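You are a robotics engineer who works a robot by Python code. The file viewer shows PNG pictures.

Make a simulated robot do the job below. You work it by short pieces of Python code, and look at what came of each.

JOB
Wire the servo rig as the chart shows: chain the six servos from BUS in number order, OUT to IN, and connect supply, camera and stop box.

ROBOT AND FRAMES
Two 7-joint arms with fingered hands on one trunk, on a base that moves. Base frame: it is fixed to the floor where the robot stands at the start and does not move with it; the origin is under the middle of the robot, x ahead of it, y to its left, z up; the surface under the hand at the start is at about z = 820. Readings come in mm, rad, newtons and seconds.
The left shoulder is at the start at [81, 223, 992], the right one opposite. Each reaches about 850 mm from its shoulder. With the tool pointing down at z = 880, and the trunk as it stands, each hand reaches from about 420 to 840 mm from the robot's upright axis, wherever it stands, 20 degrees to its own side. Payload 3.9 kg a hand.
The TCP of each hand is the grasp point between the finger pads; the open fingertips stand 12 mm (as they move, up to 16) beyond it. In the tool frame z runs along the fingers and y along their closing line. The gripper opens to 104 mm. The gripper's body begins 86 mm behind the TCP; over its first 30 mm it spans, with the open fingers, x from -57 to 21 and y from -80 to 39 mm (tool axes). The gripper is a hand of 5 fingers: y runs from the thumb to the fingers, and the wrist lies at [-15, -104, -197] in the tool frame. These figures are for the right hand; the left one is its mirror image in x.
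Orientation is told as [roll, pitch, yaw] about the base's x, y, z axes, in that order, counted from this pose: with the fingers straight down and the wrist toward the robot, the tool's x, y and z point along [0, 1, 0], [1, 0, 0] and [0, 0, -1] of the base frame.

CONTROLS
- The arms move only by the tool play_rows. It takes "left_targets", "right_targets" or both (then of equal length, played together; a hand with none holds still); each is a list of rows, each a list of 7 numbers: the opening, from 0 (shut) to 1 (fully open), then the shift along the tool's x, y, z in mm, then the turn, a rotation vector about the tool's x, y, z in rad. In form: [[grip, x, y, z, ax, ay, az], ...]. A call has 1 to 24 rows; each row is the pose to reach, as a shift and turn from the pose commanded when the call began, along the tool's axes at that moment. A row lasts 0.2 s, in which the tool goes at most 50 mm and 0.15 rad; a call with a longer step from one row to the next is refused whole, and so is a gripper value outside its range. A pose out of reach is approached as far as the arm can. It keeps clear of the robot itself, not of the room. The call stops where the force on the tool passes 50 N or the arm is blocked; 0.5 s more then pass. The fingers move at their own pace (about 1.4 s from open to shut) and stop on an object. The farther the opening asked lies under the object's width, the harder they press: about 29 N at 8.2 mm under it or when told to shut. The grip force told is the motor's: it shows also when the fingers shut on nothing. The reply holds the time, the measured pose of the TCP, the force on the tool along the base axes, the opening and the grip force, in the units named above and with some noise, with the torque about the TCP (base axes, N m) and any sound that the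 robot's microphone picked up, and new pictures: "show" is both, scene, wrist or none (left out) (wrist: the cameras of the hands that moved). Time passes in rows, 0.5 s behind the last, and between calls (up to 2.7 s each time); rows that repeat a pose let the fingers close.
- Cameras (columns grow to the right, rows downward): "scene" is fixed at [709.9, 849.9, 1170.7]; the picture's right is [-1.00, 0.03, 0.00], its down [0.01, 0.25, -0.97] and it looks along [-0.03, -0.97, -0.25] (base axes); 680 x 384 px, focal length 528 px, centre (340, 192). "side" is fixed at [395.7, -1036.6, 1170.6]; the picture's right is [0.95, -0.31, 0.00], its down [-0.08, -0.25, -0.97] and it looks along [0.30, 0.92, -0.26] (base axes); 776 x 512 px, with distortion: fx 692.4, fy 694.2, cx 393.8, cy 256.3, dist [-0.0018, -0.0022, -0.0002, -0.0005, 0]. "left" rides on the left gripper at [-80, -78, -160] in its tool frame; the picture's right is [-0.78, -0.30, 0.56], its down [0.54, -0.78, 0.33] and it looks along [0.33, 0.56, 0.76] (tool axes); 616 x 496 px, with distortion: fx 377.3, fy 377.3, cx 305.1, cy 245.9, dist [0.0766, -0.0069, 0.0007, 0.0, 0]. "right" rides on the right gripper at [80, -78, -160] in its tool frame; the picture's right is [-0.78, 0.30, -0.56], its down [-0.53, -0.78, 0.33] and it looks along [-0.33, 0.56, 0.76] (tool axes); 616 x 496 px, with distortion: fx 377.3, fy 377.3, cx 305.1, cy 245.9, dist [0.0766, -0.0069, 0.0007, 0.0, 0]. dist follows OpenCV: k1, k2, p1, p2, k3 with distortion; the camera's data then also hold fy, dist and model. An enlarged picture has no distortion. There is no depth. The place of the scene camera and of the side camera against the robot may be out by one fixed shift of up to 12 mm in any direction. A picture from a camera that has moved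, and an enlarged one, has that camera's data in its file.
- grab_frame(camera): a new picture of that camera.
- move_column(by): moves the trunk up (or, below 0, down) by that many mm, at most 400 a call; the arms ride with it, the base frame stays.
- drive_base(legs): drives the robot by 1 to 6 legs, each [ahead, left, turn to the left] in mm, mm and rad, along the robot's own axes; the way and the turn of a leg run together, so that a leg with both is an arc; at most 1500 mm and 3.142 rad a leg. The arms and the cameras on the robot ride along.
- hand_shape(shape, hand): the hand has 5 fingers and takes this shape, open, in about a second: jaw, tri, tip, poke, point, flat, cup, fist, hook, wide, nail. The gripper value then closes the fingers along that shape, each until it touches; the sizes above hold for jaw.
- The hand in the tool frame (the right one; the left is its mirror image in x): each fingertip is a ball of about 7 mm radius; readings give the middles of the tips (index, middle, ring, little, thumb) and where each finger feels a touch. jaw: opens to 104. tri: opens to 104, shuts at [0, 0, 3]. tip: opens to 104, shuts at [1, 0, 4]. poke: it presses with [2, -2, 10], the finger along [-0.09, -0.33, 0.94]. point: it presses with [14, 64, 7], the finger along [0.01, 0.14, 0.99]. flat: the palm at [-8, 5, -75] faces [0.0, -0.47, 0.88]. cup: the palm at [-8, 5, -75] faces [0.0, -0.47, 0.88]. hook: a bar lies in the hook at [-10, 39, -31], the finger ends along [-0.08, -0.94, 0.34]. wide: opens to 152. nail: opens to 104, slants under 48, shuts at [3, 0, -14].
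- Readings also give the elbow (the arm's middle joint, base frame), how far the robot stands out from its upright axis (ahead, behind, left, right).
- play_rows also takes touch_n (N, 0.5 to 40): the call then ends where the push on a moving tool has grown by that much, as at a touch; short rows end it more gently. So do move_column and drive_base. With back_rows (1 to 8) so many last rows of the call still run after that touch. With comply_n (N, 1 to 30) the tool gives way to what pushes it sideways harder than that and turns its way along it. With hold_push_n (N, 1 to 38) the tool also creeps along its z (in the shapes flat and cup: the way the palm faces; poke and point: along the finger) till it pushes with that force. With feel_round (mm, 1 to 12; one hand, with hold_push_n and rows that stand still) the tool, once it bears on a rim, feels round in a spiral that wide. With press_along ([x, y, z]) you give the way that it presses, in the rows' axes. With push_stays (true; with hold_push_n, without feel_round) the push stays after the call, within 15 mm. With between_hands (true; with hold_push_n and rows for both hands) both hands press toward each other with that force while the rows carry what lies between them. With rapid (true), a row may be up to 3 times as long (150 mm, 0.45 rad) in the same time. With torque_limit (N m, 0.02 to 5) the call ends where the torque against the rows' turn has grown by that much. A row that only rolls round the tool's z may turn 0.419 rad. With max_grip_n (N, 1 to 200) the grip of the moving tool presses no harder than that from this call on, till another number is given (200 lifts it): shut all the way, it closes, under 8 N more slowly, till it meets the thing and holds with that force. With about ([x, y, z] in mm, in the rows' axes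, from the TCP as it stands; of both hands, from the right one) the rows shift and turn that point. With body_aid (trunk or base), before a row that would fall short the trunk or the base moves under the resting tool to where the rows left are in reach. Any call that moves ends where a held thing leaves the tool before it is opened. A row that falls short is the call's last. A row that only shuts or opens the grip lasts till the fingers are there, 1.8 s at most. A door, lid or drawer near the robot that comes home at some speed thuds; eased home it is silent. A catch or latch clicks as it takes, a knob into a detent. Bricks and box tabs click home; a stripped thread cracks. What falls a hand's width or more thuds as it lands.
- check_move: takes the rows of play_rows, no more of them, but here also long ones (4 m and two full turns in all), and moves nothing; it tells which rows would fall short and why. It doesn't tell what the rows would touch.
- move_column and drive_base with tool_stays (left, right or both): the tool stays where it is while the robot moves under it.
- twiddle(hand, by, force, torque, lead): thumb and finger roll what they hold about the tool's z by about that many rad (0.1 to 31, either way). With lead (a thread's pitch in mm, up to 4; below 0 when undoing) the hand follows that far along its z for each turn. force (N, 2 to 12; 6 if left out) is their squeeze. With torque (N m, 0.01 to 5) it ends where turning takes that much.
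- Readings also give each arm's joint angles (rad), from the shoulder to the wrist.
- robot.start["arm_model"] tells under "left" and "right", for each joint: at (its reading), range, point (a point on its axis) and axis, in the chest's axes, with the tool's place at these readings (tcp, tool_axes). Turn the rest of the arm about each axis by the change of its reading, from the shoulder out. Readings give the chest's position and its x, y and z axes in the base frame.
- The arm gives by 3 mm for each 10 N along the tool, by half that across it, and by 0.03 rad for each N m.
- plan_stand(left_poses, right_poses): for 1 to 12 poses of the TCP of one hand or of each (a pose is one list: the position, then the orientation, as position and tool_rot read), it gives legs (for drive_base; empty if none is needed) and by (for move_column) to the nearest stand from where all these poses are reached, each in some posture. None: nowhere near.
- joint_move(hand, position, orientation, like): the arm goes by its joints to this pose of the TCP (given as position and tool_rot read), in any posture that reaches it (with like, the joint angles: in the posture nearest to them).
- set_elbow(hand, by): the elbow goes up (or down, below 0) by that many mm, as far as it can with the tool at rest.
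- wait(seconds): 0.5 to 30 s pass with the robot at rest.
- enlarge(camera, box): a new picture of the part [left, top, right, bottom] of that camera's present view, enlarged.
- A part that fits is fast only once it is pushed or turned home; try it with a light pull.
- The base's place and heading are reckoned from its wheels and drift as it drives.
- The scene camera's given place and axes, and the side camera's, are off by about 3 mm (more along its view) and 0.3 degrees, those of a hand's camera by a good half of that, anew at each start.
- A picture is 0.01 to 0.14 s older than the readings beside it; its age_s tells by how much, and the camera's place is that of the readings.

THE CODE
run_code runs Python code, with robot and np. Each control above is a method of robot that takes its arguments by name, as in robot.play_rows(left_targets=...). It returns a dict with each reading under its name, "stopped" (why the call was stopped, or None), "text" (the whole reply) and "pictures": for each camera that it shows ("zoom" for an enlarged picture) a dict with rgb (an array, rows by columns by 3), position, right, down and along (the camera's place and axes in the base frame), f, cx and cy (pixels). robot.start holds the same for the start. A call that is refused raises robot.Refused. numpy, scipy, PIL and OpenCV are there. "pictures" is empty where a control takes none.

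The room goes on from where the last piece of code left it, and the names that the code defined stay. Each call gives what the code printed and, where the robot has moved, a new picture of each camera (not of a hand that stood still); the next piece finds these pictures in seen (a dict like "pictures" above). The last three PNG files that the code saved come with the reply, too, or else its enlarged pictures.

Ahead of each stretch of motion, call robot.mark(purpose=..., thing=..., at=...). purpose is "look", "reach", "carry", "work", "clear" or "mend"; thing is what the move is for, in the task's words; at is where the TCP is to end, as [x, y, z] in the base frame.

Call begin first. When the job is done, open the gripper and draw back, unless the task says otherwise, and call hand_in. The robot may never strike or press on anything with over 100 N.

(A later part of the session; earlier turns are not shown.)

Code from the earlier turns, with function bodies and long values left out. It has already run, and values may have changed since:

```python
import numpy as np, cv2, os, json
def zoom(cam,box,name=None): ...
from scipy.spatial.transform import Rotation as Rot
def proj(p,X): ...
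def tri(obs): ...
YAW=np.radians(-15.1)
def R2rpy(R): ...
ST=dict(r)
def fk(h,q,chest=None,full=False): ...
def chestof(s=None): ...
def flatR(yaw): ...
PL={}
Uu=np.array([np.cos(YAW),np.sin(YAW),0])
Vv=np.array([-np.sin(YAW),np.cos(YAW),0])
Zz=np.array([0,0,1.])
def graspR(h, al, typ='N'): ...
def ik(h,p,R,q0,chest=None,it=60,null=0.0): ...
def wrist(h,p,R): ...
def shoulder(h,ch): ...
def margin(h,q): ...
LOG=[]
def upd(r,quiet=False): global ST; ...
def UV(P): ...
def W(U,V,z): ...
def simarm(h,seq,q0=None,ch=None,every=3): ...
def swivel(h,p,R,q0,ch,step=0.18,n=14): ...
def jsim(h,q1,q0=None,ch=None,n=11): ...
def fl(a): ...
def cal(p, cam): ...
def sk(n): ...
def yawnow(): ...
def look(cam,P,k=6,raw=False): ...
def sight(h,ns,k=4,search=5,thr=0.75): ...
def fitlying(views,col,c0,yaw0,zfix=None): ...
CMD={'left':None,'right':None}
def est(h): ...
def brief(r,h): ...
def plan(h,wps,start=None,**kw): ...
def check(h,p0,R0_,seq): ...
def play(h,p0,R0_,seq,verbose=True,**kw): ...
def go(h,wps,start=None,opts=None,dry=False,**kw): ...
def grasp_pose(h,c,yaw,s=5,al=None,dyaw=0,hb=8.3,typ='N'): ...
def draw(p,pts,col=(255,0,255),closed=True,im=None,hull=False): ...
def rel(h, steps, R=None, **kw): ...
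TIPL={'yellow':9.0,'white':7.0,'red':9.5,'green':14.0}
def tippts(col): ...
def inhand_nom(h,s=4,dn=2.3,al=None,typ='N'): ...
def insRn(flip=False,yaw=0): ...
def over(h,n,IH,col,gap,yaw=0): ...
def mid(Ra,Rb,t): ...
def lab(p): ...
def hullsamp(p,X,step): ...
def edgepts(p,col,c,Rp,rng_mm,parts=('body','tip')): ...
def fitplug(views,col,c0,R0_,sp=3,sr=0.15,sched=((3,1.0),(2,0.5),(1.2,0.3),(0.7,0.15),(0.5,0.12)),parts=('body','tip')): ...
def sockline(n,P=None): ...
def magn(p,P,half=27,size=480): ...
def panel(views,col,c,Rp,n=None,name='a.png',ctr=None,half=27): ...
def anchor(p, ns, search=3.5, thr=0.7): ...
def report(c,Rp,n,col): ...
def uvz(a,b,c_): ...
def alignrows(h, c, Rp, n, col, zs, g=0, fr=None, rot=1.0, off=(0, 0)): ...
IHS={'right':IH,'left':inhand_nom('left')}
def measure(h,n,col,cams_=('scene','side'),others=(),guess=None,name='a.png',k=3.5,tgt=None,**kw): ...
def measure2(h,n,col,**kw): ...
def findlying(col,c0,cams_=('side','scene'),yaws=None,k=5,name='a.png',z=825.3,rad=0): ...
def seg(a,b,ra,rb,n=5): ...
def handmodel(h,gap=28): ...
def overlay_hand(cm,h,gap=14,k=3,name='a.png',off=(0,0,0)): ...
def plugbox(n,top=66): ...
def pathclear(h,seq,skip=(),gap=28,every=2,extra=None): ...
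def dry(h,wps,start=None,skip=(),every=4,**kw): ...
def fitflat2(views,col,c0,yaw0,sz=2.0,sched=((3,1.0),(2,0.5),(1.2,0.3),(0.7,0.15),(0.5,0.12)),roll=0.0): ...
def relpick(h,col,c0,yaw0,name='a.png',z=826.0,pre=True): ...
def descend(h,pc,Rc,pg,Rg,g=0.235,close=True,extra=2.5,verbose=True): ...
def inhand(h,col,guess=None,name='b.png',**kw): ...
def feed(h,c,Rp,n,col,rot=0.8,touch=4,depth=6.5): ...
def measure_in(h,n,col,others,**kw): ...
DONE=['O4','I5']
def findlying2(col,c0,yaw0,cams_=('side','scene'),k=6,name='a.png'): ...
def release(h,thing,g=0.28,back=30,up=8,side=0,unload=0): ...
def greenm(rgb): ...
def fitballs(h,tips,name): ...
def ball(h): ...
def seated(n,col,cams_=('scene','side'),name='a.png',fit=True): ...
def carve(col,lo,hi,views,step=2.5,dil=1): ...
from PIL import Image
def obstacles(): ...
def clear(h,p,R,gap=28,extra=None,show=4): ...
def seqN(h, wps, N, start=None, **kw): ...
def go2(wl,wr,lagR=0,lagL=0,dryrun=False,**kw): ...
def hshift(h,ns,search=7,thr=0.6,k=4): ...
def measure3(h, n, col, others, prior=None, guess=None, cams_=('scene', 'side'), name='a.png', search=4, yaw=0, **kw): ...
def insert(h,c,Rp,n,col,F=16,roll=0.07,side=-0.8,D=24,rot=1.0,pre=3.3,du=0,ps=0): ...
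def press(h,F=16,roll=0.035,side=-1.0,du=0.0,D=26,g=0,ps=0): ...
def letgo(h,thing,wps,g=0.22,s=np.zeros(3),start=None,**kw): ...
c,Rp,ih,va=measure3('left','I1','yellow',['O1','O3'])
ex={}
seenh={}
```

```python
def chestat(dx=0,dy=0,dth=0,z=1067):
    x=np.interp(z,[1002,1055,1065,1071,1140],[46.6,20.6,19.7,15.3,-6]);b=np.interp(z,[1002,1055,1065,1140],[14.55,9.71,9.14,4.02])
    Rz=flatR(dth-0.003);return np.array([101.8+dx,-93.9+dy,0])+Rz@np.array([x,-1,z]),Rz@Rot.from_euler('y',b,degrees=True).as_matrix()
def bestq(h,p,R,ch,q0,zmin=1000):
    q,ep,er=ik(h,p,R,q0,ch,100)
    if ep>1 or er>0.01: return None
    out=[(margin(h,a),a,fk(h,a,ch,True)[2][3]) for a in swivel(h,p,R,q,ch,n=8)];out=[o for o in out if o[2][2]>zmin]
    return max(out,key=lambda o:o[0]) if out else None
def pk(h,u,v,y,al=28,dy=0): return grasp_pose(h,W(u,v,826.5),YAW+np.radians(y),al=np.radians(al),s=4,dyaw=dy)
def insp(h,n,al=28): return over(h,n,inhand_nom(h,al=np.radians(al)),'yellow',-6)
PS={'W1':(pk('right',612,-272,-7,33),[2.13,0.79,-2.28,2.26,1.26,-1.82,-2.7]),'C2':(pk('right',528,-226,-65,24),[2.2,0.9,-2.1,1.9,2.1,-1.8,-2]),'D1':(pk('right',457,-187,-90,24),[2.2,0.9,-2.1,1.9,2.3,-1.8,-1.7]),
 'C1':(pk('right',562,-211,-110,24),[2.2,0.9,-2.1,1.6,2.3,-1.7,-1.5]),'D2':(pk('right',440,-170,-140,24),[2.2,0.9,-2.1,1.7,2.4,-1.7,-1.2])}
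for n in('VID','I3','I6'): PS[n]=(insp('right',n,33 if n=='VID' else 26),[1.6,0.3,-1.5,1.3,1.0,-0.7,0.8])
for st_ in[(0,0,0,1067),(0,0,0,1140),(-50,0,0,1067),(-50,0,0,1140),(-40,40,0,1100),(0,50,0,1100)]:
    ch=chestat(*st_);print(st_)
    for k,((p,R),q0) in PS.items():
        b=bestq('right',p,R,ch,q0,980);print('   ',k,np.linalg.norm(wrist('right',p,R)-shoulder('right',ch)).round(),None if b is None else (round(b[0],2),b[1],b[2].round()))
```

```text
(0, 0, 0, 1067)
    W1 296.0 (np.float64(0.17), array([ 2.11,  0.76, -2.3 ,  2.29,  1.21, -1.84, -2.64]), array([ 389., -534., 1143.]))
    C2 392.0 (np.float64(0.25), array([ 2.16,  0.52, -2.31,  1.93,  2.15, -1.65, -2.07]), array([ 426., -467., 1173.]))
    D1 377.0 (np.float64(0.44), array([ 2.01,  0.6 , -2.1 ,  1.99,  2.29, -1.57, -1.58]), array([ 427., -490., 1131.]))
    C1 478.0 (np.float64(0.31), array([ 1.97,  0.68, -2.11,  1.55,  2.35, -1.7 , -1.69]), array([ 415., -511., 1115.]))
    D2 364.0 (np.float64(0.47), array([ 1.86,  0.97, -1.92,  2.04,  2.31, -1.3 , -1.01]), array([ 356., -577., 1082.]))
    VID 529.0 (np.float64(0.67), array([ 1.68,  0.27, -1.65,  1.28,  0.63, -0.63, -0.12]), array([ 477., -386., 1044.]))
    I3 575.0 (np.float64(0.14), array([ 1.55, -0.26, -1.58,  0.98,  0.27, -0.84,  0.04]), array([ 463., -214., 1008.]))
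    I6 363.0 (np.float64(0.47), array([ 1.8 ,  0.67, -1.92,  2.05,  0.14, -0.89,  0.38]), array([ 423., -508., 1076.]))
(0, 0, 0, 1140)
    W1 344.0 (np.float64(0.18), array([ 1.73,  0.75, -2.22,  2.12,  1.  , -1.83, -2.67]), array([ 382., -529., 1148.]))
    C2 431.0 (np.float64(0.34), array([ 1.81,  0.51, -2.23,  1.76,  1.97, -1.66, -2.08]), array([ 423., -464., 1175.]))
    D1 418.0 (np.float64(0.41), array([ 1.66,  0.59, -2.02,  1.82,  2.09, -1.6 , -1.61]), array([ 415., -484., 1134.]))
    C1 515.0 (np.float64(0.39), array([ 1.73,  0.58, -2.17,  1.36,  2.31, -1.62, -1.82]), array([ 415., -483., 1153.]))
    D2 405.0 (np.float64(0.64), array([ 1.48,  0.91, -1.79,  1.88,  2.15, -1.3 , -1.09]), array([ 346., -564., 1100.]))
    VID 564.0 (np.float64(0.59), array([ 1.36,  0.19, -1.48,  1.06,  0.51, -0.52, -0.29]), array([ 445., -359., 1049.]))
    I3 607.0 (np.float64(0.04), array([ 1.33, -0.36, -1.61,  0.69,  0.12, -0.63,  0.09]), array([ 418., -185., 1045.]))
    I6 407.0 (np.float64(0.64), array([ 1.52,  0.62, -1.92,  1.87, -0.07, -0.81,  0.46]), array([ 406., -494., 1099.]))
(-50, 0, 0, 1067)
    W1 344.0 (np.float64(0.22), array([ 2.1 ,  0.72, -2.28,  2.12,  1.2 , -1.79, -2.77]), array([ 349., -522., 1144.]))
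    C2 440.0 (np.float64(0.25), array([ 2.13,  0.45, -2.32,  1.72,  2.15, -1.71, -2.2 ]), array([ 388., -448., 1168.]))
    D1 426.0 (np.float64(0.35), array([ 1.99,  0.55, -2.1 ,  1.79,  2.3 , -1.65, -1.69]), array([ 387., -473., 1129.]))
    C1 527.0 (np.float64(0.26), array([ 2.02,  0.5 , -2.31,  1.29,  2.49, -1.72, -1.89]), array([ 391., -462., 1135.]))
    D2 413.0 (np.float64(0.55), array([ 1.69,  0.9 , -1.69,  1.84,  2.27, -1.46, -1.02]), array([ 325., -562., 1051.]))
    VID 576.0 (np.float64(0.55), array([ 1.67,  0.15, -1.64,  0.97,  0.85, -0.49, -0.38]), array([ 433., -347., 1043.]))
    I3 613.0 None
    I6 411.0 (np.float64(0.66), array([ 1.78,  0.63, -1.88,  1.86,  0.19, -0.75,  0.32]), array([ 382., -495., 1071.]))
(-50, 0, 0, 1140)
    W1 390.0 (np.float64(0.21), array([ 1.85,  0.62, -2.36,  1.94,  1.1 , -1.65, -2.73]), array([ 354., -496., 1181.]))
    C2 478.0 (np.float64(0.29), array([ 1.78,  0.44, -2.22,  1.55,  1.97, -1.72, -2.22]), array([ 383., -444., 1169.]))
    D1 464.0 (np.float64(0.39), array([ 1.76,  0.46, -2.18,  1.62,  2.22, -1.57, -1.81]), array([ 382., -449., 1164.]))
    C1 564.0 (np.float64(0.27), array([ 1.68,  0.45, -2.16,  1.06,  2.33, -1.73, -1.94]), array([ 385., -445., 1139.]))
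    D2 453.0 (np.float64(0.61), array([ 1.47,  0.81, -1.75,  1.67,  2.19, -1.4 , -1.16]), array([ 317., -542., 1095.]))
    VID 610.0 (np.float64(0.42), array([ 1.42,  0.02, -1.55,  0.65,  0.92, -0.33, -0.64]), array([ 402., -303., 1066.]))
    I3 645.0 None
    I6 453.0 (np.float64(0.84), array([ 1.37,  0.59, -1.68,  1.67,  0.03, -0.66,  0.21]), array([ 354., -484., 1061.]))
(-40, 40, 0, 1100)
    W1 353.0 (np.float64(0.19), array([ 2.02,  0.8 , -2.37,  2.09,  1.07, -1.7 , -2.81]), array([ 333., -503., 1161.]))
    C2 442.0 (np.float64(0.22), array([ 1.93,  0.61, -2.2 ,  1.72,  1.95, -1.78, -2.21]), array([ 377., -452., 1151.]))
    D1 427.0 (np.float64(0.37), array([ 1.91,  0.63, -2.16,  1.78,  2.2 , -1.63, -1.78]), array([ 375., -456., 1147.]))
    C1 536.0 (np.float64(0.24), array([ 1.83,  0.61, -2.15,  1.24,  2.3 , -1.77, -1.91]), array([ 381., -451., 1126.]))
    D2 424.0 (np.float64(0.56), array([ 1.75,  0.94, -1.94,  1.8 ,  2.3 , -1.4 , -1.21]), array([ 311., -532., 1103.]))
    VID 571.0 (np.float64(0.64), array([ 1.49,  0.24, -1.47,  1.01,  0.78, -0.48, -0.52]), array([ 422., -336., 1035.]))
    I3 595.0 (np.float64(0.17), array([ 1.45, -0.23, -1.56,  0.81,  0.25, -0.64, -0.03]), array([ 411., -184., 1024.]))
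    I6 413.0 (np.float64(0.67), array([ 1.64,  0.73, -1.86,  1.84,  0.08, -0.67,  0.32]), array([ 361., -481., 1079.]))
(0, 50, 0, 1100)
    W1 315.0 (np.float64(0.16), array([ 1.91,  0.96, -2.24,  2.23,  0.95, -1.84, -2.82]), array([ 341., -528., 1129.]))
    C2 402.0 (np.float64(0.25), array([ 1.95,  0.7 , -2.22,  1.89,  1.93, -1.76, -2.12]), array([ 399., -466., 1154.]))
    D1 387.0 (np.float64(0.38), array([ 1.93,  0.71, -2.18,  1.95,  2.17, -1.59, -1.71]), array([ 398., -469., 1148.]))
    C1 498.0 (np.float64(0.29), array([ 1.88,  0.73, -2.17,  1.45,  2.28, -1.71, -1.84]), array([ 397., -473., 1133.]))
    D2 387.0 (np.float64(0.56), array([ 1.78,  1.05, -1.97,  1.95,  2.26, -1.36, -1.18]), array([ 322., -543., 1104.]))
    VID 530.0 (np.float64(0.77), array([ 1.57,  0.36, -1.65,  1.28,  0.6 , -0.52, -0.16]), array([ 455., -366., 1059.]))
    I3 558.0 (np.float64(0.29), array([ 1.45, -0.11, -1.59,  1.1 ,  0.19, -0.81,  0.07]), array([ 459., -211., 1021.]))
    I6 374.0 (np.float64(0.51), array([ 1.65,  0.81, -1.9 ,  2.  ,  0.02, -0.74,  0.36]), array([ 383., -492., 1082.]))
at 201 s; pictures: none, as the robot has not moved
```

```python
PL['W1']=findlying2('white',W(611.8,-272,823.8),YAW+np.radians(-7),name='a.png')
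def pkR(yawdeg,al): return flatR(YAW+np.radians(yawdeg))@graspR('right',np.radians(al))
for al in(26,33,38):
    pg,Rg=grasp_pose('right',PL['W1'][:3]+[0,0,3],PL['W1'][3],s=4,al=np.radians(al))
    wps=[(W(575,-235,930),pkR(275,(22+al)/2),0.27),(pg+[0,0,70],mid(pkR(275,al),Rg,0.9),0.27),(pg+[0,0,25],Rg,0.27),(pg,Rg,0.27)]
    p0,R0_,seq=plan('right',wps,v=36,w=0.13);print(al,len(seq),check('right',p0,R0_,seq))
simarm('right',seq)
```

```text
plug [ 520.91 -415.39  820.04] UV [ 611.1 -265.4  820. ] yaw -22.0 rel rig -6.9 (0.26, [164, 55])
26 24 every row is in reach
right fingertips at the last pose, as now bent (base frame): [[509.0, -432.0, 826.0], [490.0, -398.0, 868.0], [474.0, -389.0, 868.0], [462.0, -383.0, 869.0], [524.0, -394.0, 827.0]]
33 24 every row is in reach
right fingertips at the last pose, as now bent (base frame): [[509.0, -432.0, 826.0], [485.0, -396.0, 863.0], [469.0, -387.0, 861.0], [458.0, -381.0, 861.0], [523.0, -394.0, 826.0]]
38 24 every row is in reach
right fingertips at the last pose, as now bent (base frame): [[509.0, -432.0, 825.0], [482.0, -395.0, 860.0], [467.0, -386.0, 856.0], [455.0, -380.0, 855.0], [523.0, -394.0, 826.0]]
0 [ 507. -360.  957.] [ 1.98  1.01 -1.74  1.54  2.45 -1.67 -0.98] m 0.34 el [ 337. -585. 1113.] err 0.0 0.0
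3 [ 504. -365.  950.] [ 1.95  0.89 -1.74  1.47  2.42 -1.86 -1.2 ] m 0.15 el [ 369. -560. 1115.] err 0.0 0.0
6 [ 500. -370.  942.] [ 1.96  0.78 -1.81  1.47  2.36 -2.01 -1.45] m 0.0 el [ 394. -533. 1122.] err 0.1 0.0
9 [ 497. -376.  933.] [ 2.12  0.65 -2.07  1.55  2.32 -2.01 -1.79] m 0.0 el [ 406. -502. 1164.] err 0.0 0.0
12 [ 499. -384.  925.] [ 2.17  0.59 -2.15  1.7   2.15 -2.01 -2.03] m 0.0 el [ 411. -486. 1180.] err 0.0 0.0
15 [ 503. -394.  915.] [ 2.19  0.59 -2.16  1.89  1.92 -2.   -2.22] m 0.01 el [ 409. -487. 1185.] err 0.0 0.0
18 [ 509. -405.  906.] [ 2.22  0.64 -2.19  2.12  1.65 -1.97 -2.4 ] m 0.04 el [ 398. -499. 1187.] err 0.0 0.0
21 [ 513. -412.  864.] [ 2.18  0.7  -2.32  2.32  1.26 -1.87 -2.54] m 0.14 el [ 392. -518. 1170.] err 0.0 0.0
23 [ 513. -412.  829.] [ 2.09  0.68 -2.37  2.3   1.16 -1.82 -2.5 ] m 0.18 el [ 404. -512. 1149.] err 0.0 0.0
at 201 s; pictures: scene, side, a.png
```

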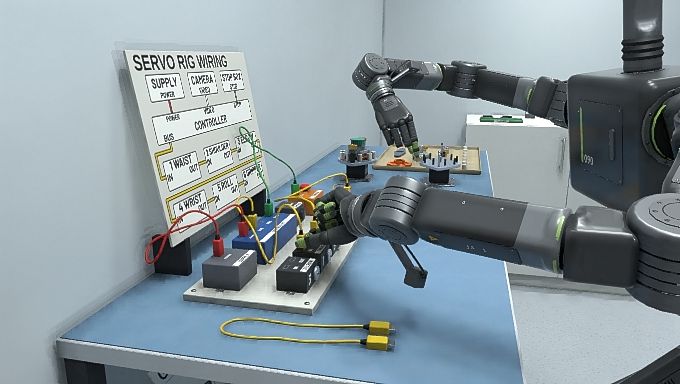

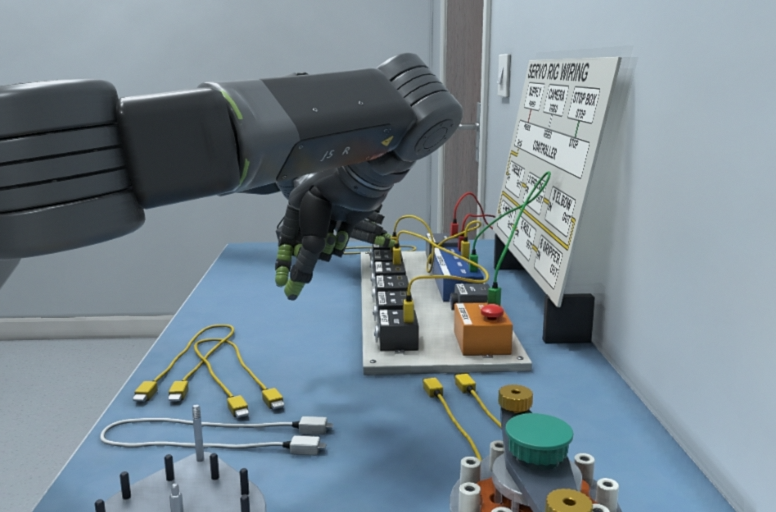

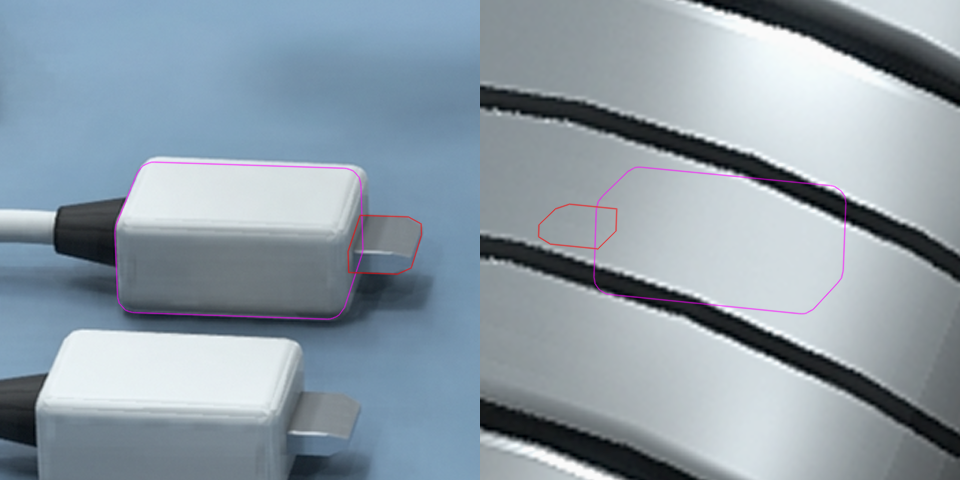

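```python
p0,R0_=est('left');s_=uvz(0,0,4)
RL=mid(R0_,flatR(YAW+np.radians(185))@graspR('left',np.radians(20)),0.3)
wpsL=[(p0+uvz(-30,0,30),R0_,0.26),(W(600,300,945),mid(R0_,RL,0.4),0.27),(W(475,415,930),RL,0.27)]
seq=dry('left',wpsL,start=(p0+s_,R0_),v=36,w=0.13,skip=['I1'])
PL['W1']=findlying2('white',W(611.8,-272,823.8),YAW+np.radians(-7),cams_=('side',),name='a.png')
alW=np.radians(33)
pg,Rg=grasp_pose('right',W(611.8,-272,826.8),PL['W1'][3],s=4,al=alW);phW=pg+[0,0,28]
ch=chestof();b=bestq('right',phW,Rg,ch,[2.13,0.79,-2.28,2.26,1.26,-1.82,-2.7]);print(b);qW=b[1];jsim('right',qW)
```

```text
11 rows; every row is in reach
0 [741.  50. 895.] [ 1.33  0.91 -1.26  1.61  2.1  -0.47 -2.07] m 0.77 el [358. 375. 990.] err 0.0 0.0
4 [660. 132. 940.] [ 1.45  1.22 -1.26  1.83  2.17 -0.69 -1.89] m 0.69 el [ 282.  430. 1038.] err 0.0 0.0
8 [585. 248. 933.] [ 1.45  1.49 -1.23  1.78  2.36 -1.04 -1.98] m 0.5 el [ 201.  454. 1060.] err 0.0 0.0
10 [567. 277. 930.] [ 1.45  1.54 -1.23  1.74  2.38 -1.13 -2.  ] m 0.48 el [ 186.  456. 1064.] err 0.0 0.0
clear [('servo1', 19.2, 0, [-1, -14, 5]), ('servo3', 26.2, 0, [-1, -14, 5]), ('plugI5', 41.3, 0, [-2, 21, -9]), ('servo5', 44.7, 0, [-3, 26, -22]), ('table', 47.3, 0, [-85, -86, -171]), ('plate', 53.2, 0, [-1, -14, 5])]
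plug [ 517.79 -434.76  830.97] UV [ 613.2 -284.9  831. ] yaw -23.4 rel rig -8.3 (0.06, [153])
(np.float64(0.13732315772205306), array([ 2.16,  0.77, -2.27,  2.29,  1.28, -1.87, -2.67]), array([ 379.99, -535.44, 1160.14]))
0.0 tcp [ 505. -360.  959.] wrist [ 602. -456. 1136.] elbow [ 331. -589. 1113.] zmin 951.0 Umax 637.0
0.1 tcp [ 499. -370.  931.] wrist [ 596. -427. 1124.] elbow [ 337. -585. 1117.] zmin 917.0 Umax 620.0
0.2 tcp [ 496. -382.  908.] wrist [ 587. -400. 1112.] elbow [ 343. -580. 1121.] zmin 889.0 Umax 621.0
0.3 tcp [ 495. -393.  891.] wrist [ 575. -375. 1099.] elbow [ 348. -575. 1125.] zmin 866.0 Umax 632.0
0.4 tcp [ 497. -404.  879.] wrist [ 562. -353. 1086.] elbow [ 354. -569. 1130.] zmin 851.0 Umax 642.0
0.5 tcp [ 500. -413.  870.] wrist [ 546. -333. 1074.] elbow [ 359. -564. 1134.] zmin 840.0 Umax 649.0
0.6 tcp [ 504. -419.  864.] wrist [ 528. -316. 1061.] elbow [ 364. -558. 1139.] zmin 836.0 Umax 652.0
0.7 tcp [ 508. -423.  861.] wrist [ 509. -302. 1049.] elbow [ 368. -553. 1144.] zmin 836.0 Umax 649.0
0.8 tcp [ 511. -424.  860.] wrist [ 488. -290. 1038.] elbow [ 372. -547. 1150.] zmin 839.0 Umax 643.0
0.9 tcp [ 513. -422.  860.] wrist [ 466. -281. 1028.] elbow [ 376. -541. 1155.] zmin 846.0 Umax 632.0
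1.0 tcp [ 513. -419.  861.] wrist [ 444. -275. 1018.] elbow [ 380. -535. 1160.] zmin 855.0 Umax 617.0
at 201 s; pictures: scene, side, a.png
```

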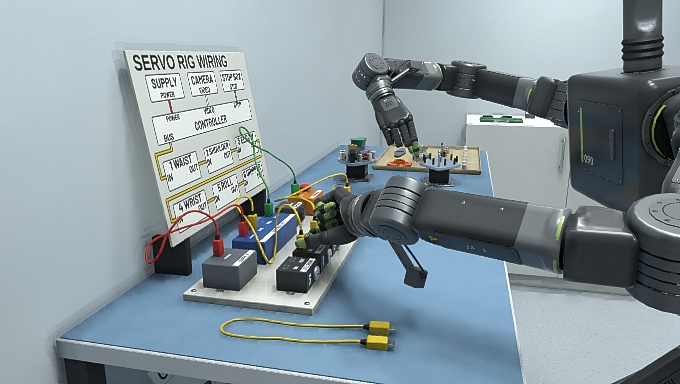

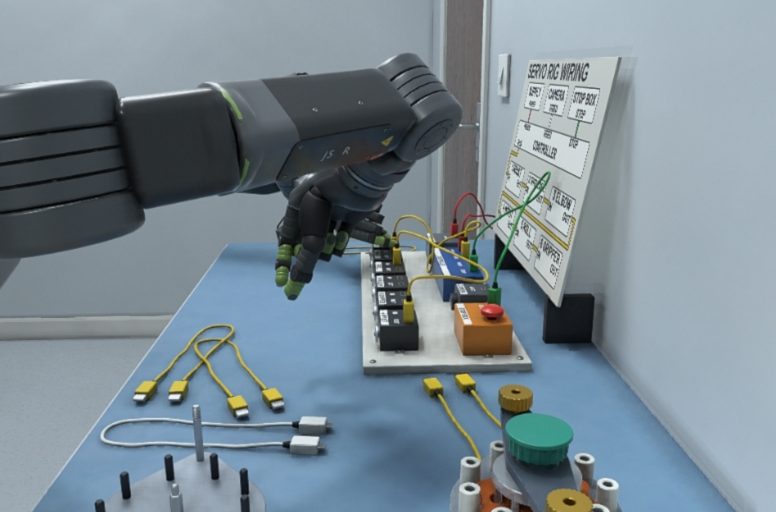

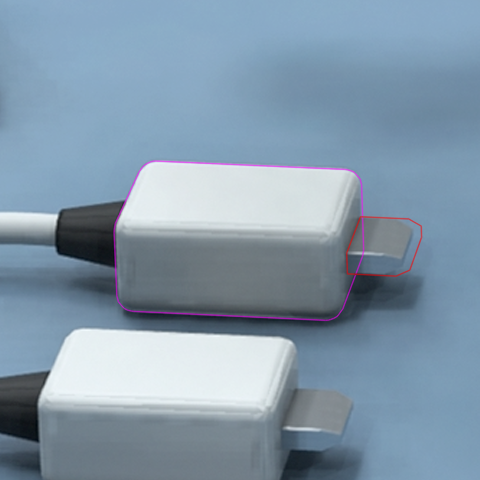

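```python
r=letgo('left','yellow plug in 1 WAIST IN',wpsL,g=0.26,s=s_,start=(p0,R0_),v=36,w=0.13)
seated('I1','yellow',name='c.png')
robot.mark(purpose='reach',thing='white camera cable, first plug',at=fl(phW))
r=upd(robot.joint_move(hand='right',position=fl(phW),orientation=fl(R2rpy(Rg)),like=fl(qW)));CMD['right']=None;brief(r,'right')
PL['W1']=findlying2('white',W(611.8,-272,823.8),YAW+np.radians(-8),name='b.png')
c,yw,(pc,Rc)=relpick('right','white',W(611.8,-272,826),PL['W1'][3],z=826)
```

```text
t 204.9 pos [568.1, 275.7, 927.3] rot [0.686, -0.042, -1.83] F [0.6, -0.2, 0.6] T [0.02, -0.01, -0.01] w 29.9 gf 0.1
  q [1.377, 1.532, -1.159, 1.749, 2.375, -1.124, -2.002] elbow [188.6, 455.1, 1063.4] tips [0.8, 21.1, 4.3] [0.4, -22.2, 3.2]
  > left joints allow a turn about the tool's z of: [1.92, -2.094]
I1 gap under body -1.05 offset [-0.25 -1.75] (0.07, [110, 74])
t 207.9 pos [512.8, -417.6, 861.4] rot [0.574, -0.006, -1.979] F [-0.4, 0.5, -1.1] T [0.01, 0.0, -0.03] w 28.3 gf 0.1
  q [2.21, 0.757, -2.311, 2.302, 1.299, -1.847, -2.662] elbow [379.1, -534.1, 1164.9] tips [0.2, 19.4, 3.8] [-0.1, -20.7, 3.6]
plug [ 519.96 -421.4   823.75] UV [ 611.8 -271.4  823.8] yaw -24.0 rel rig -8.9 (0.17, [165, 94])
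plug [ 516.82 -424.99  821.46] [ 609.7 -275.7  821.5] yaw -22.6 (0.06, [118])
at 208 s; pictures: scene, right, left, side, c.png, b.png, a.png
```

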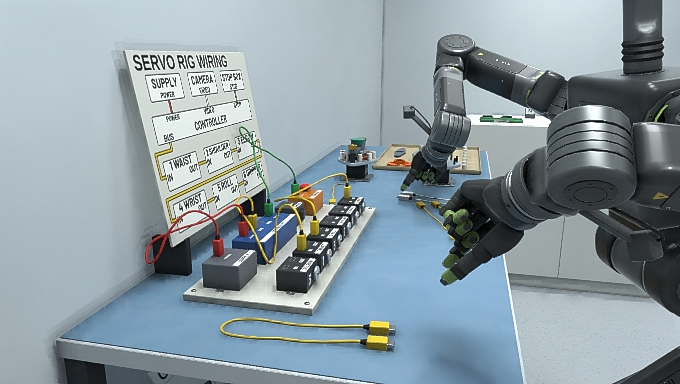

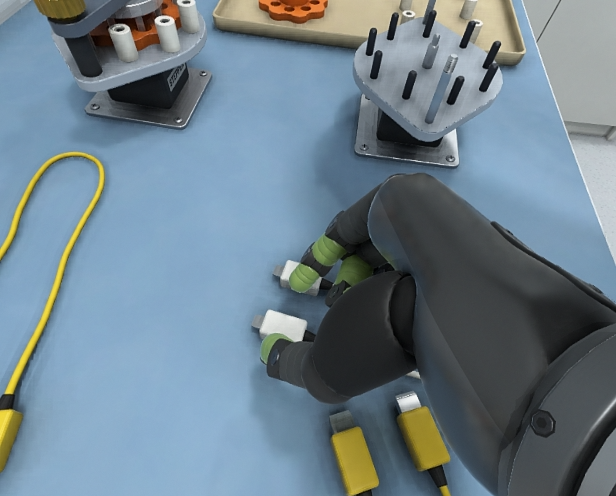

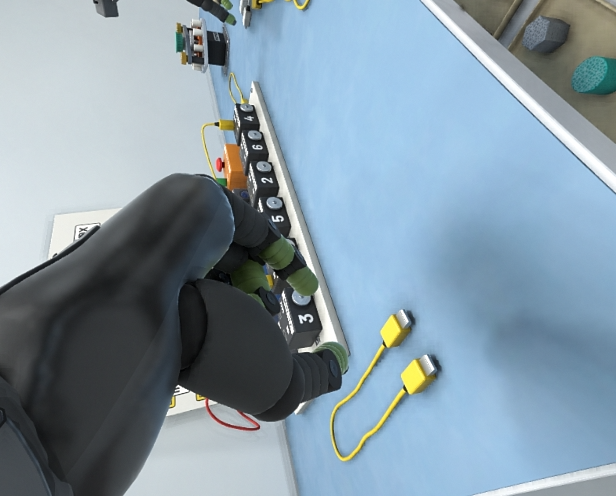

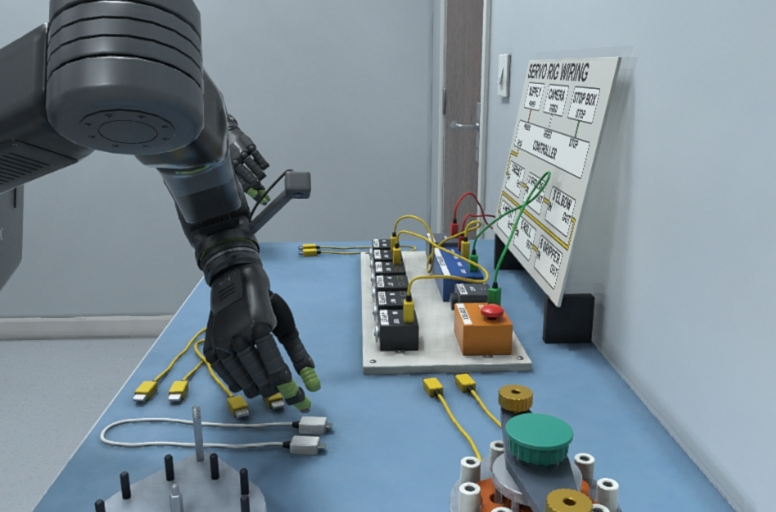

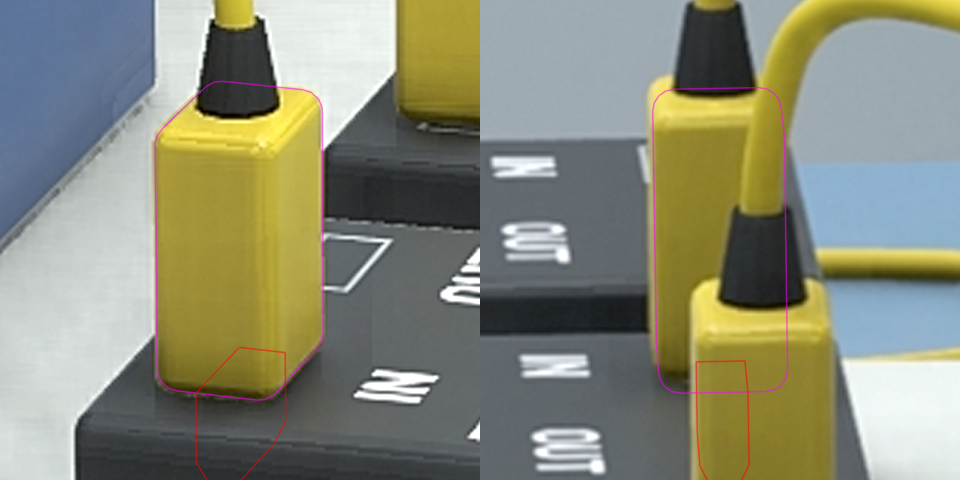

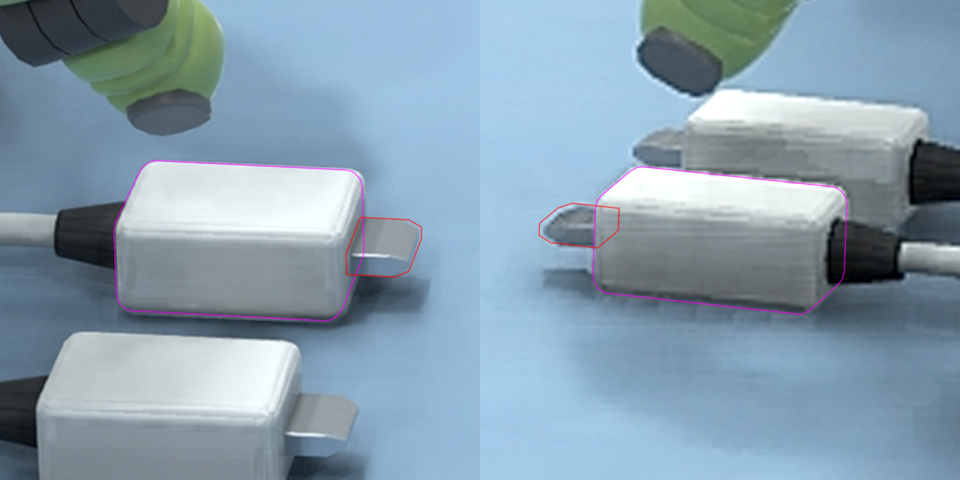

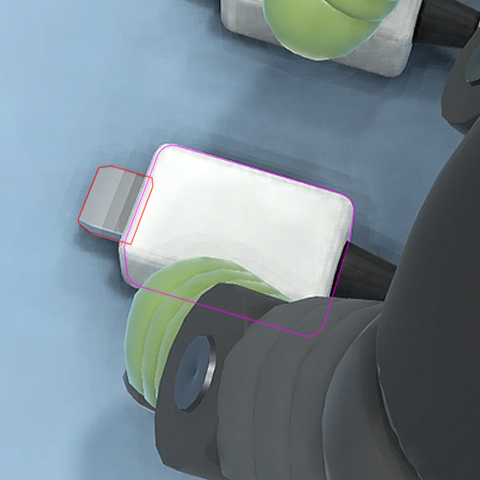

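```python
TIPL['white']=6.5
pg2,Rg2=grasp_pose('right',W(609.7,-274.3,825.2),yw,s=4,al=alW);print(pg2-pc)
robot.mark(purpose='reach',thing='white camera cable, first plug',at=fl(pg2))
r=descend('right',pc,Rc,pg2,Rg2,g=0.23)
IHS['right']=inhand('right','white',guess=inhand_nom('right',al=alW))
```

```text
[ -2.04  -2.25 -30.27]
t 212.3 pos [510.7, -420.6, 832.2] rot [0.574, 0.002, -1.963] F [-0.3, -0.1, 0.4] T [-0.04, 0.03, 0.0] w 13.0 gf 12.9
  q [2.14, 0.759, -2.349, 2.304, 1.211, -1.81, -2.625] elbow [388.2, -532.3, 1153.4] tips [0.0, 11.2, 4.0] [0.2, -12.5, 2.7]
  > right_touch: [[0.8, 8.1, 4.1], -, -, -, [-0.5, -8.8, 2.6]]
  > right joints allow a turn about the tool's z of: [3.84, -0.524]
  > a touch in row 11; it went on from row 13
in hand [ 2.49 -0.17  9.61] rot vs 40deg grasp [3.12 3.12 2.35] (0.04, [99])
at 212 s; pictures: scene, right, side, b.png
```

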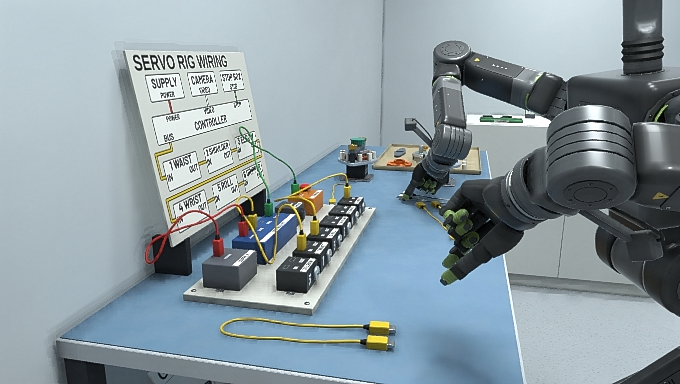

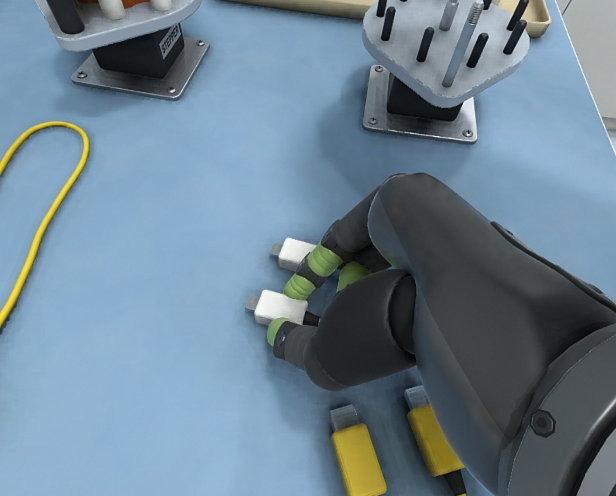

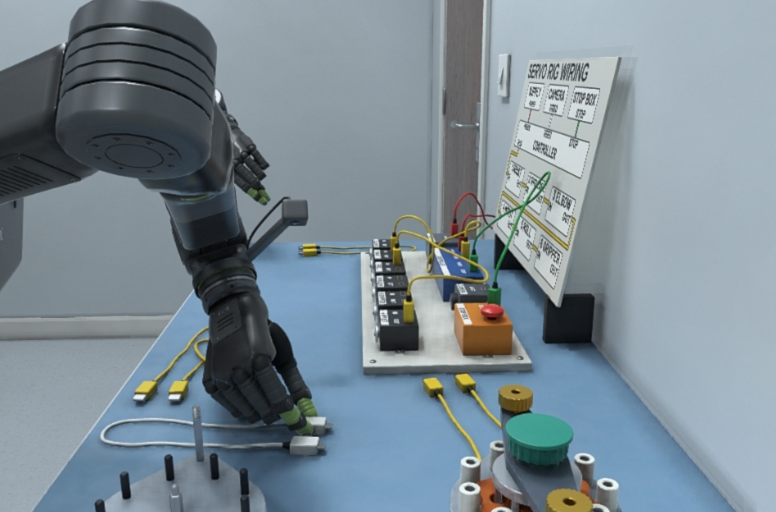

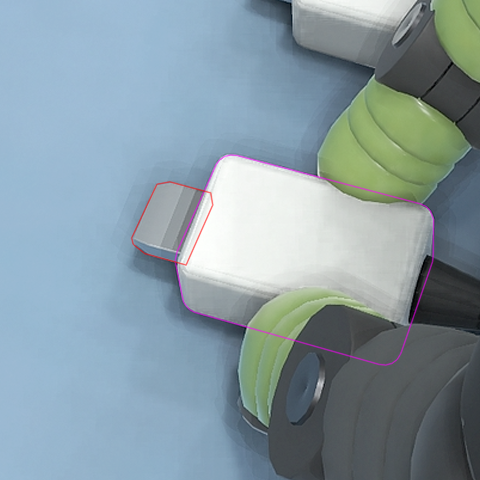

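```python
zs_=look('scene',W(790,20,920),3.5);zd_=look('side',W(790,20,920),4)
for p_,nm in((zs_,'a.png'),(zd_,'b.png')):
    im=p_['rgb'].copy()
    for n in('CAM','VID'):
        for dz in(0,20,40,60,80):
            u,v=proj(p_,sk(n)+Zz*dz);cv2.circle(im,(int(u),int(v)),2,(255,0,255),-1)
    Image.fromarray(im).save(nm)
```

```text
at 212 s; pictures: a.png, b.png
```

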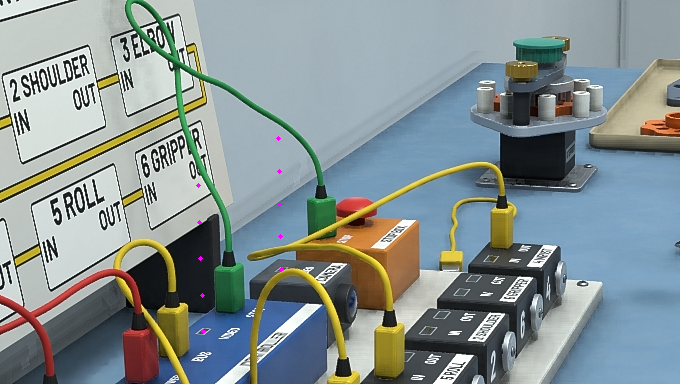

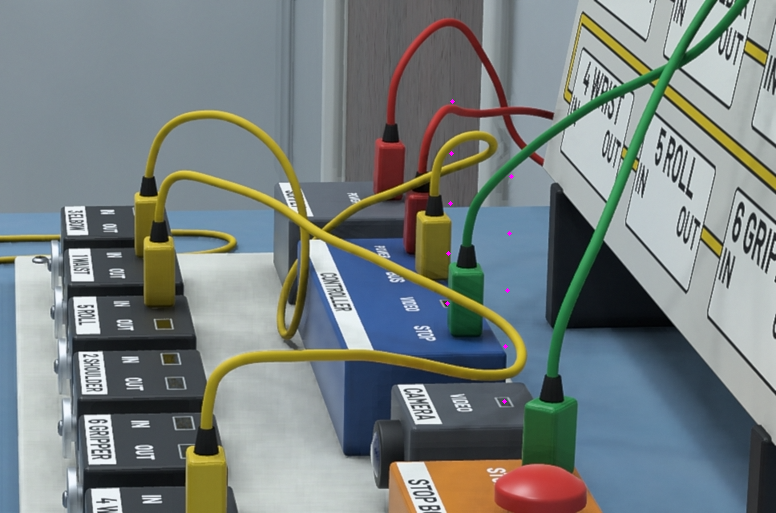

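```python
Q=carve('yellow',(715,-100,872),(860,175,935),[zs_,zd_],step=2,dil=0)
for v0 in range(-96,176,12):
    m=(Q[:,1]>=v0)&(Q[:,1]<v0+4);q=Q[m]
    if len(q):
        from scipy.cluster.hierarchy import fclusterdata
        lab_=fclusterdata(q,5,criterion='distance') if len(q)>1 else np.array([1])
        print(v0+1,[(q[lab_==l].mean(0)[[0,2]].round().astype(int).tolist(),int((lab_==l).sum())) for l in np.unique(lab_)])
print(UV(tri([(zs_,248,256),(zd_,521,352)])))
```

```text
-95 [([720, 906], 24), ([720, 880], 110)]
-83 [([739, 917], 18), ([719, 879], 79), ([721, 896], 2), ([719, 903], 2)]
-71 [([754, 913], 13), ([718, 877], 49), ([721, 891], 2), ([721, 899], 2)]
-59 [([746, 918], 8), ([766, 909], 9), ([717, 876], 10), ([724, 902], 4)]
-47 [([731, 904], 5), ([774, 906], 14), ([748, 919], 7)]
-35 [([784, 901], 16), ([736, 902], 4), ([750, 920], 7)]
-23 [([797, 895], 20), ([733, 897], 4), ([753, 920], 6)]
-11 [([810, 889], 25), ([726, 877], 11), ([731, 891], 4), ([729, 932], 4), ([755, 920], 6)]
1 [([818, 884], 22), ([803, 888], 1), ([728, 881], 17), ([757, 920], 8), ([730, 932], 10)]
13 [([730, 882], 9), ([715, 919], 2), ([759, 920], 7), ([798, 885], 31), ([819, 882], 4), ([833, 881], 11)]
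25 [([838, 881], 8), ([715, 921], 2), ([761, 919], 4), ([776, 885], 17)]
37 [([715, 893], 3), ([717, 910], 6), ([716, 920], 5), ([816, 874], 30), ([839, 883], 8), ([762, 881], 13), ([763, 919], 4)]
49 [([715, 907], 26), ([715, 890], 1), ([764, 920], 8), ([754, 877], 9), ([759, 887], 14), ([798, 875], 10), ([834, 887], 8)]
61 [([716, 897], 16), ([789, 873], 14), ([749, 873], 10), ([760, 892], 15), ([744, 934], 4), ([775, 916], 27), ([824, 892], 26), ([805, 900], 3)]
73 [([715, 901], 7), ([763, 899], 16), ([781, 913], 121)]
85 [([815, 899], 23), ([759, 924], 2), ([766, 921], 8), ([768, 905], 8), ([784, 908], 26)]
97 [([815, 901], 14), ([768, 922], 7), ([776, 910], 28)]
109 [([741, 902], 13), ([769, 880], 21), ([814, 903], 3), ([795, 896], 9), ([766, 924], 6), ([768, 913], 17), ([784, 912], 13)]
121 [([735, 904], 5), ([759, 916], 9), ([769, 920], 16), ([790, 912], 5), ([790, 897], 30), ([768, 886], 37)]
133 [([721, 876], 8), ([730, 902], 2), ([748, 918], 10), ([767, 923], 13), ([797, 891], 12), ([798, 913], 12), ([778, 903], 20)]
145 [([787, 902], 5), ([794, 890], 8), ([766, 926], 15), ([770, 906], 13), ([737, 919], 9), ([720, 878], 49), ([724, 896], 6)]
157 [([832, 885], 17), ([719, 879], 82), ([719, 902], 3), ([726, 917], 15), ([788, 899], 6), ([791, 889], 7), ([763, 929], 22), ([762, 907], 8), ([772, 911], 6), ([747, 888], 1)]
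169 [([830, 883], 104), ([851, 925], 5), ([836, 917], 13), ([788, 891], 14), ([719, 880], 92), ([718, 904], 23), ([746, 888], 11), ([754, 908], 10), ([772, 914], 9), ([760, 931], 17)]
Traceback (most recent call last):
  File "code137", line 8, in <module>
    print(UV(tri([(zs_,248,256),(zd_,521,352)])))
          ~~^^^^^^^^^^^^^^^^^^^^^^^^^^^^^^^^^^^^
  File "code25", line 2, in UV
    def UV(P): P=np.array(P);return np.array([P@Uu,P@Vv,P[2]]).round(1)
                 ~~~~~~~~^^^
ValueError: setting an array element with a sequence. The requested array has an inhomogeneous shape after 1 dimensions. The detected shape was (2,) + inhomogeneous part.
at 212 s; pictures: none, as the robot has not moved
```

```python
IHn=inhand_nom('right',s=4,al=alW)
pi_,Ri=over('right','CAM',IHn,'white',22);pi_=pi_+uvz(-23,7,0)+np.array([-0.6,-2.5,2.5])
ch=chestof();qc=np.array(ST['right_joint angles'])
pm=W(720,-20,985);b=bestq('right',pm,Ri,ch,[1.9,0.5,-1.9,1.7,0.4,-0.9,0.3],1100);print(b)
for t in(0.15,0.3,0.45,0.6,0.75,0.9):
    q=qc+(b[1]-qc)*t;p,R=fk('right',q,ch);a=R@IHn[1][:,0];print(t,UV(p),'plug axis',UV(a*100),'heading',np.degrees(np.arctan2(a@Vv,a@Uu)).round())
p0,R0_=est('right')
def jw(h,q0,q1,t,ch=None): return fk(h,np.array(q0)+(np.array(q1)-np.array(q0))*t,ch or chestof())
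wps=[(p0+[0,0,35],jw('right',qc,b[1],0.04)[1],0)]
for t,P in((0.25,W(612,-255,905)),(0.5,W(630,-190,950)),(0.75,W(680,-90,980))): wps.append((P,jw('right',qc,b[1],t)[1],0))
wps+=[(pi_+uvz(-25,-5,50),Ri,0),(pi_,Ri,0)]
seq=dry('right',wps,v=33,w=0.13,every=3)
p,R=over('right','CAM',IHn,'white',-6.5);print(clear('right',p,R,16,ex))
```

```text
(np.float64(0.46642683379270045), array([ 1.96,  0.82, -1.73,  2.05,  0.74, -0.81, -0.01]), array([ 384.75, -541.98, 1118.77]))
0.15 [ 633.1 -230.6  842.7] plug axis [ 90.8 -38.   17.8] heading -23.0
0.3 [ 660.6 -190.9  858.5] plug axis [ 74.5 -65.1  14.3] heading -41.0
0.45 [ 682.4 -154.3  878.2] plug axis [ 55.7 -82.6  -8.4] heading -56.0
0.6 [ 699.1 -118.6  900.6] plug axis [ 37.9 -82.5 -42. ] heading -65.0
0.75 [711.1 -81.9 926.8] plug axis [ 22.6 -62.6 -74.7] heading -70.0
0.9 [718.3 -44.5 959. ] plug axis [  9.  -27.4 -95.7] heading -72.0
29 rows; every row is in reach
0 [ 509. -421.  842.] [ 2.16  0.78 -2.34  2.31  1.22 -1.81 -2.62] m 0.2 el [ 380. -535. 1156.] err 0.0 0.0
3 [ 514. -416.  880.] [ 2.24  0.9  -2.25  2.39  1.23 -1.77 -2.42] m 0.13 el [ 346. -563. 1161.] err 0.0 0.0
6 [ 523. -406.  900.] [ 2.26  0.99 -2.17  2.43  1.2  -1.7  -2.16] m 0.08 el [ 325. -581. 1153.] err 0.0 0.0
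9 [ 536. -386.  920.] [ 2.25  1.02 -2.07  2.44  1.2  -1.6  -1.86] m 0.08 el [ 318. -586. 1150.] err 0.0 0.0
12 [ 553. -358.  941.] [ 2.23  1.01 -1.97  2.42  1.18 -1.49 -1.55] m 0.09 el [ 323. -583. 1150.] err 0.0 0.0
15 [ 580. -324.  958.] [ 2.18  0.96 -1.87  2.35  1.15 -1.37 -1.22] m 0.16 el [ 338. -573. 1149.] err 0.0 0.0
18 [ 616. -285.  972.] [ 2.11  0.89 -1.79  2.25  1.08 -1.24 -0.91] m 0.26 el [ 359. -559. 1144.] err 0.0 0.0
21 [ 664. -246.  977.] [ 2.    0.82 -1.71  2.1   0.97 -1.08 -0.62] m 0.41 el [ 382. -543. 1128.] err 0.0 0.0
24 [ 722. -209.  973.] [ 1.86  0.74 -1.61  1.9   0.85 -0.87 -0.36] m 0.61 el [ 406. -523. 1098.] err 0.0 0.0
27 [ 774. -191.  930.] [ 1.69  0.66 -1.58  1.7   0.69 -0.7  -0.2 ] m 0.81 el [ 424. -501. 1056.] err 0.0 0.0
28 [ 778. -192.  921.] [ 1.67  0.66 -1.58  1.68  0.67 -0.68 -0.2 ] m 0.83 el [ 425. -499. 1052.] err 0.0 0.0
clear [('table', 25.1, 0, [-44, 14, -42]), ('camera', 39.0, 28, [1, -14, 5]), ('plugSBX', 55.0, 28, [0, -20, -6]), ('plugSTP', 55.3, 28, [2, 17, -2]), ('ctrl', 55.6, 28, [1, 14, 6]), ('stopbox', 59.2, 28, [1, -14, 5])]
[('camera', 8.0, [1, -15, 5]), ('plugSBX', 32.7, [0, -35, -32]), ('stopbox', 33.3, [0, -30, -24]), ('ctrl', 35.9, [3, 27, -22])]
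at 212 s; pictures: scene, side
```

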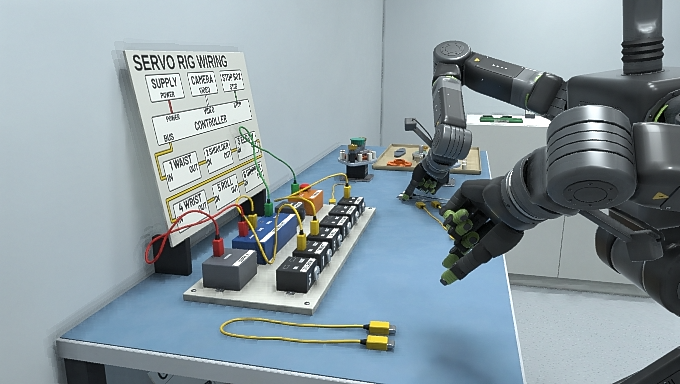

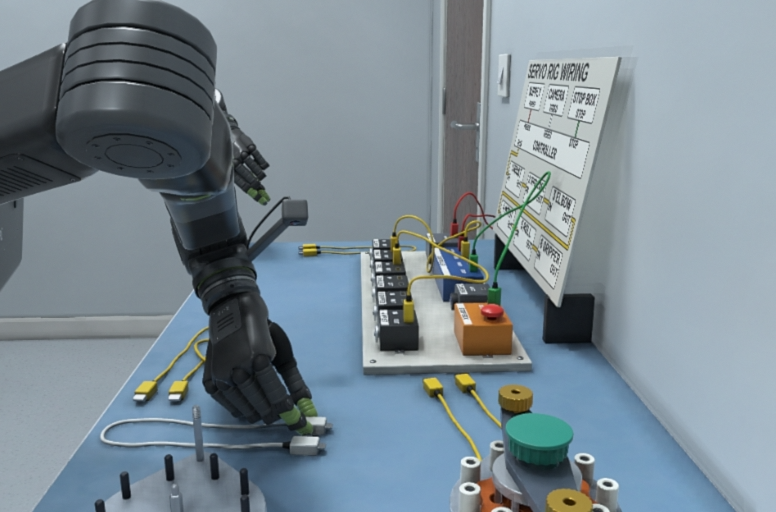

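```python
wps=[(p0+uvz(6,6,35),jw('right',qc,b[1],0.07)[1],0)]
for t,P in((0.28,W(645,-225,905)),(0.55,W(685,-150,950)),(0.8,W(722,-65,980))): wps.append((P,jw('right',qc,b[1],t)[1],0))
wps+=[(pi_+uvz(-20,-6,42),mid(jw('right',qc,b[1],0.8)[1],Ri,0.85),0),(pi_,Ri,0)]
seq=dry('right',wps,v=36,w=0.147,ramp=1.6,every=3)
```

```text
24 rows; every row is in reach
0 [ 511. -420.  841.] [ 2.16  0.78 -2.33  2.31  1.21 -1.8  -2.6 ] m 0.2 el [ 380. -535. 1155.] err 0.0 0.0
3 [ 533. -406.  881.] [ 2.22  0.88 -2.21  2.34  1.22 -1.73 -2.35] m 0.17 el [ 353. -559. 1159.] err 0.0 0.0
6 [ 562. -385.  904.] [ 2.2   0.92 -2.1   2.32  1.19 -1.62 -2.04] m 0.2 el [ 346. -566. 1153.] err 0.0 0.0
9 [ 591. -357.  926.] [ 2.16  0.92 -1.98  2.27  1.18 -1.49 -1.72] m 0.25 el [ 349. -565. 1148.] err 0.0 0.0
12 [ 620. -325.  947.] [ 2.11  0.9  -1.87  2.21  1.13 -1.36 -1.37] m 0.31 el [ 358. -559. 1143.] err 0.0 0.0
15 [ 651. -287.  965.] [ 2.05  0.86 -1.76  2.12  1.08 -1.21 -1.03] m 0.39 el [ 372. -550. 1134.] err 0.0 0.0
18 [ 690. -245.  976.] [ 1.94  0.79 -1.66  2.01  0.96 -1.06 -0.66] m 0.5 el [ 392. -535. 1117.] err 0.0 0.0
21 [ 752. -196.  963.] [ 1.77  0.68 -1.55  1.78  0.81 -0.83 -0.35] m 0.73 el [ 420. -507. 1078.] err 0.0 0.0
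23 [ 778. -192.  921.] [ 1.64  0.65 -1.53  1.68  0.68 -0.7  -0.24] m 0.83 el [ 425. -499. 1043.] err 0.0 0.0
clear [('table', 23.4, 0, [-44, 14, -42]), ('camera', 39.0, 23, [1, -14, 5]), ('plugO4', 45.2, 14, [1, 14, 6]), ('plugSBX', 55.0, 23, [0, -20, -6]), ('plugSTP', 55.3, 23, [2, 17, -2]), ('ctrl', 55.6, 23, [1, 14, 6])]
at 212 s; pictures: scene, side
```

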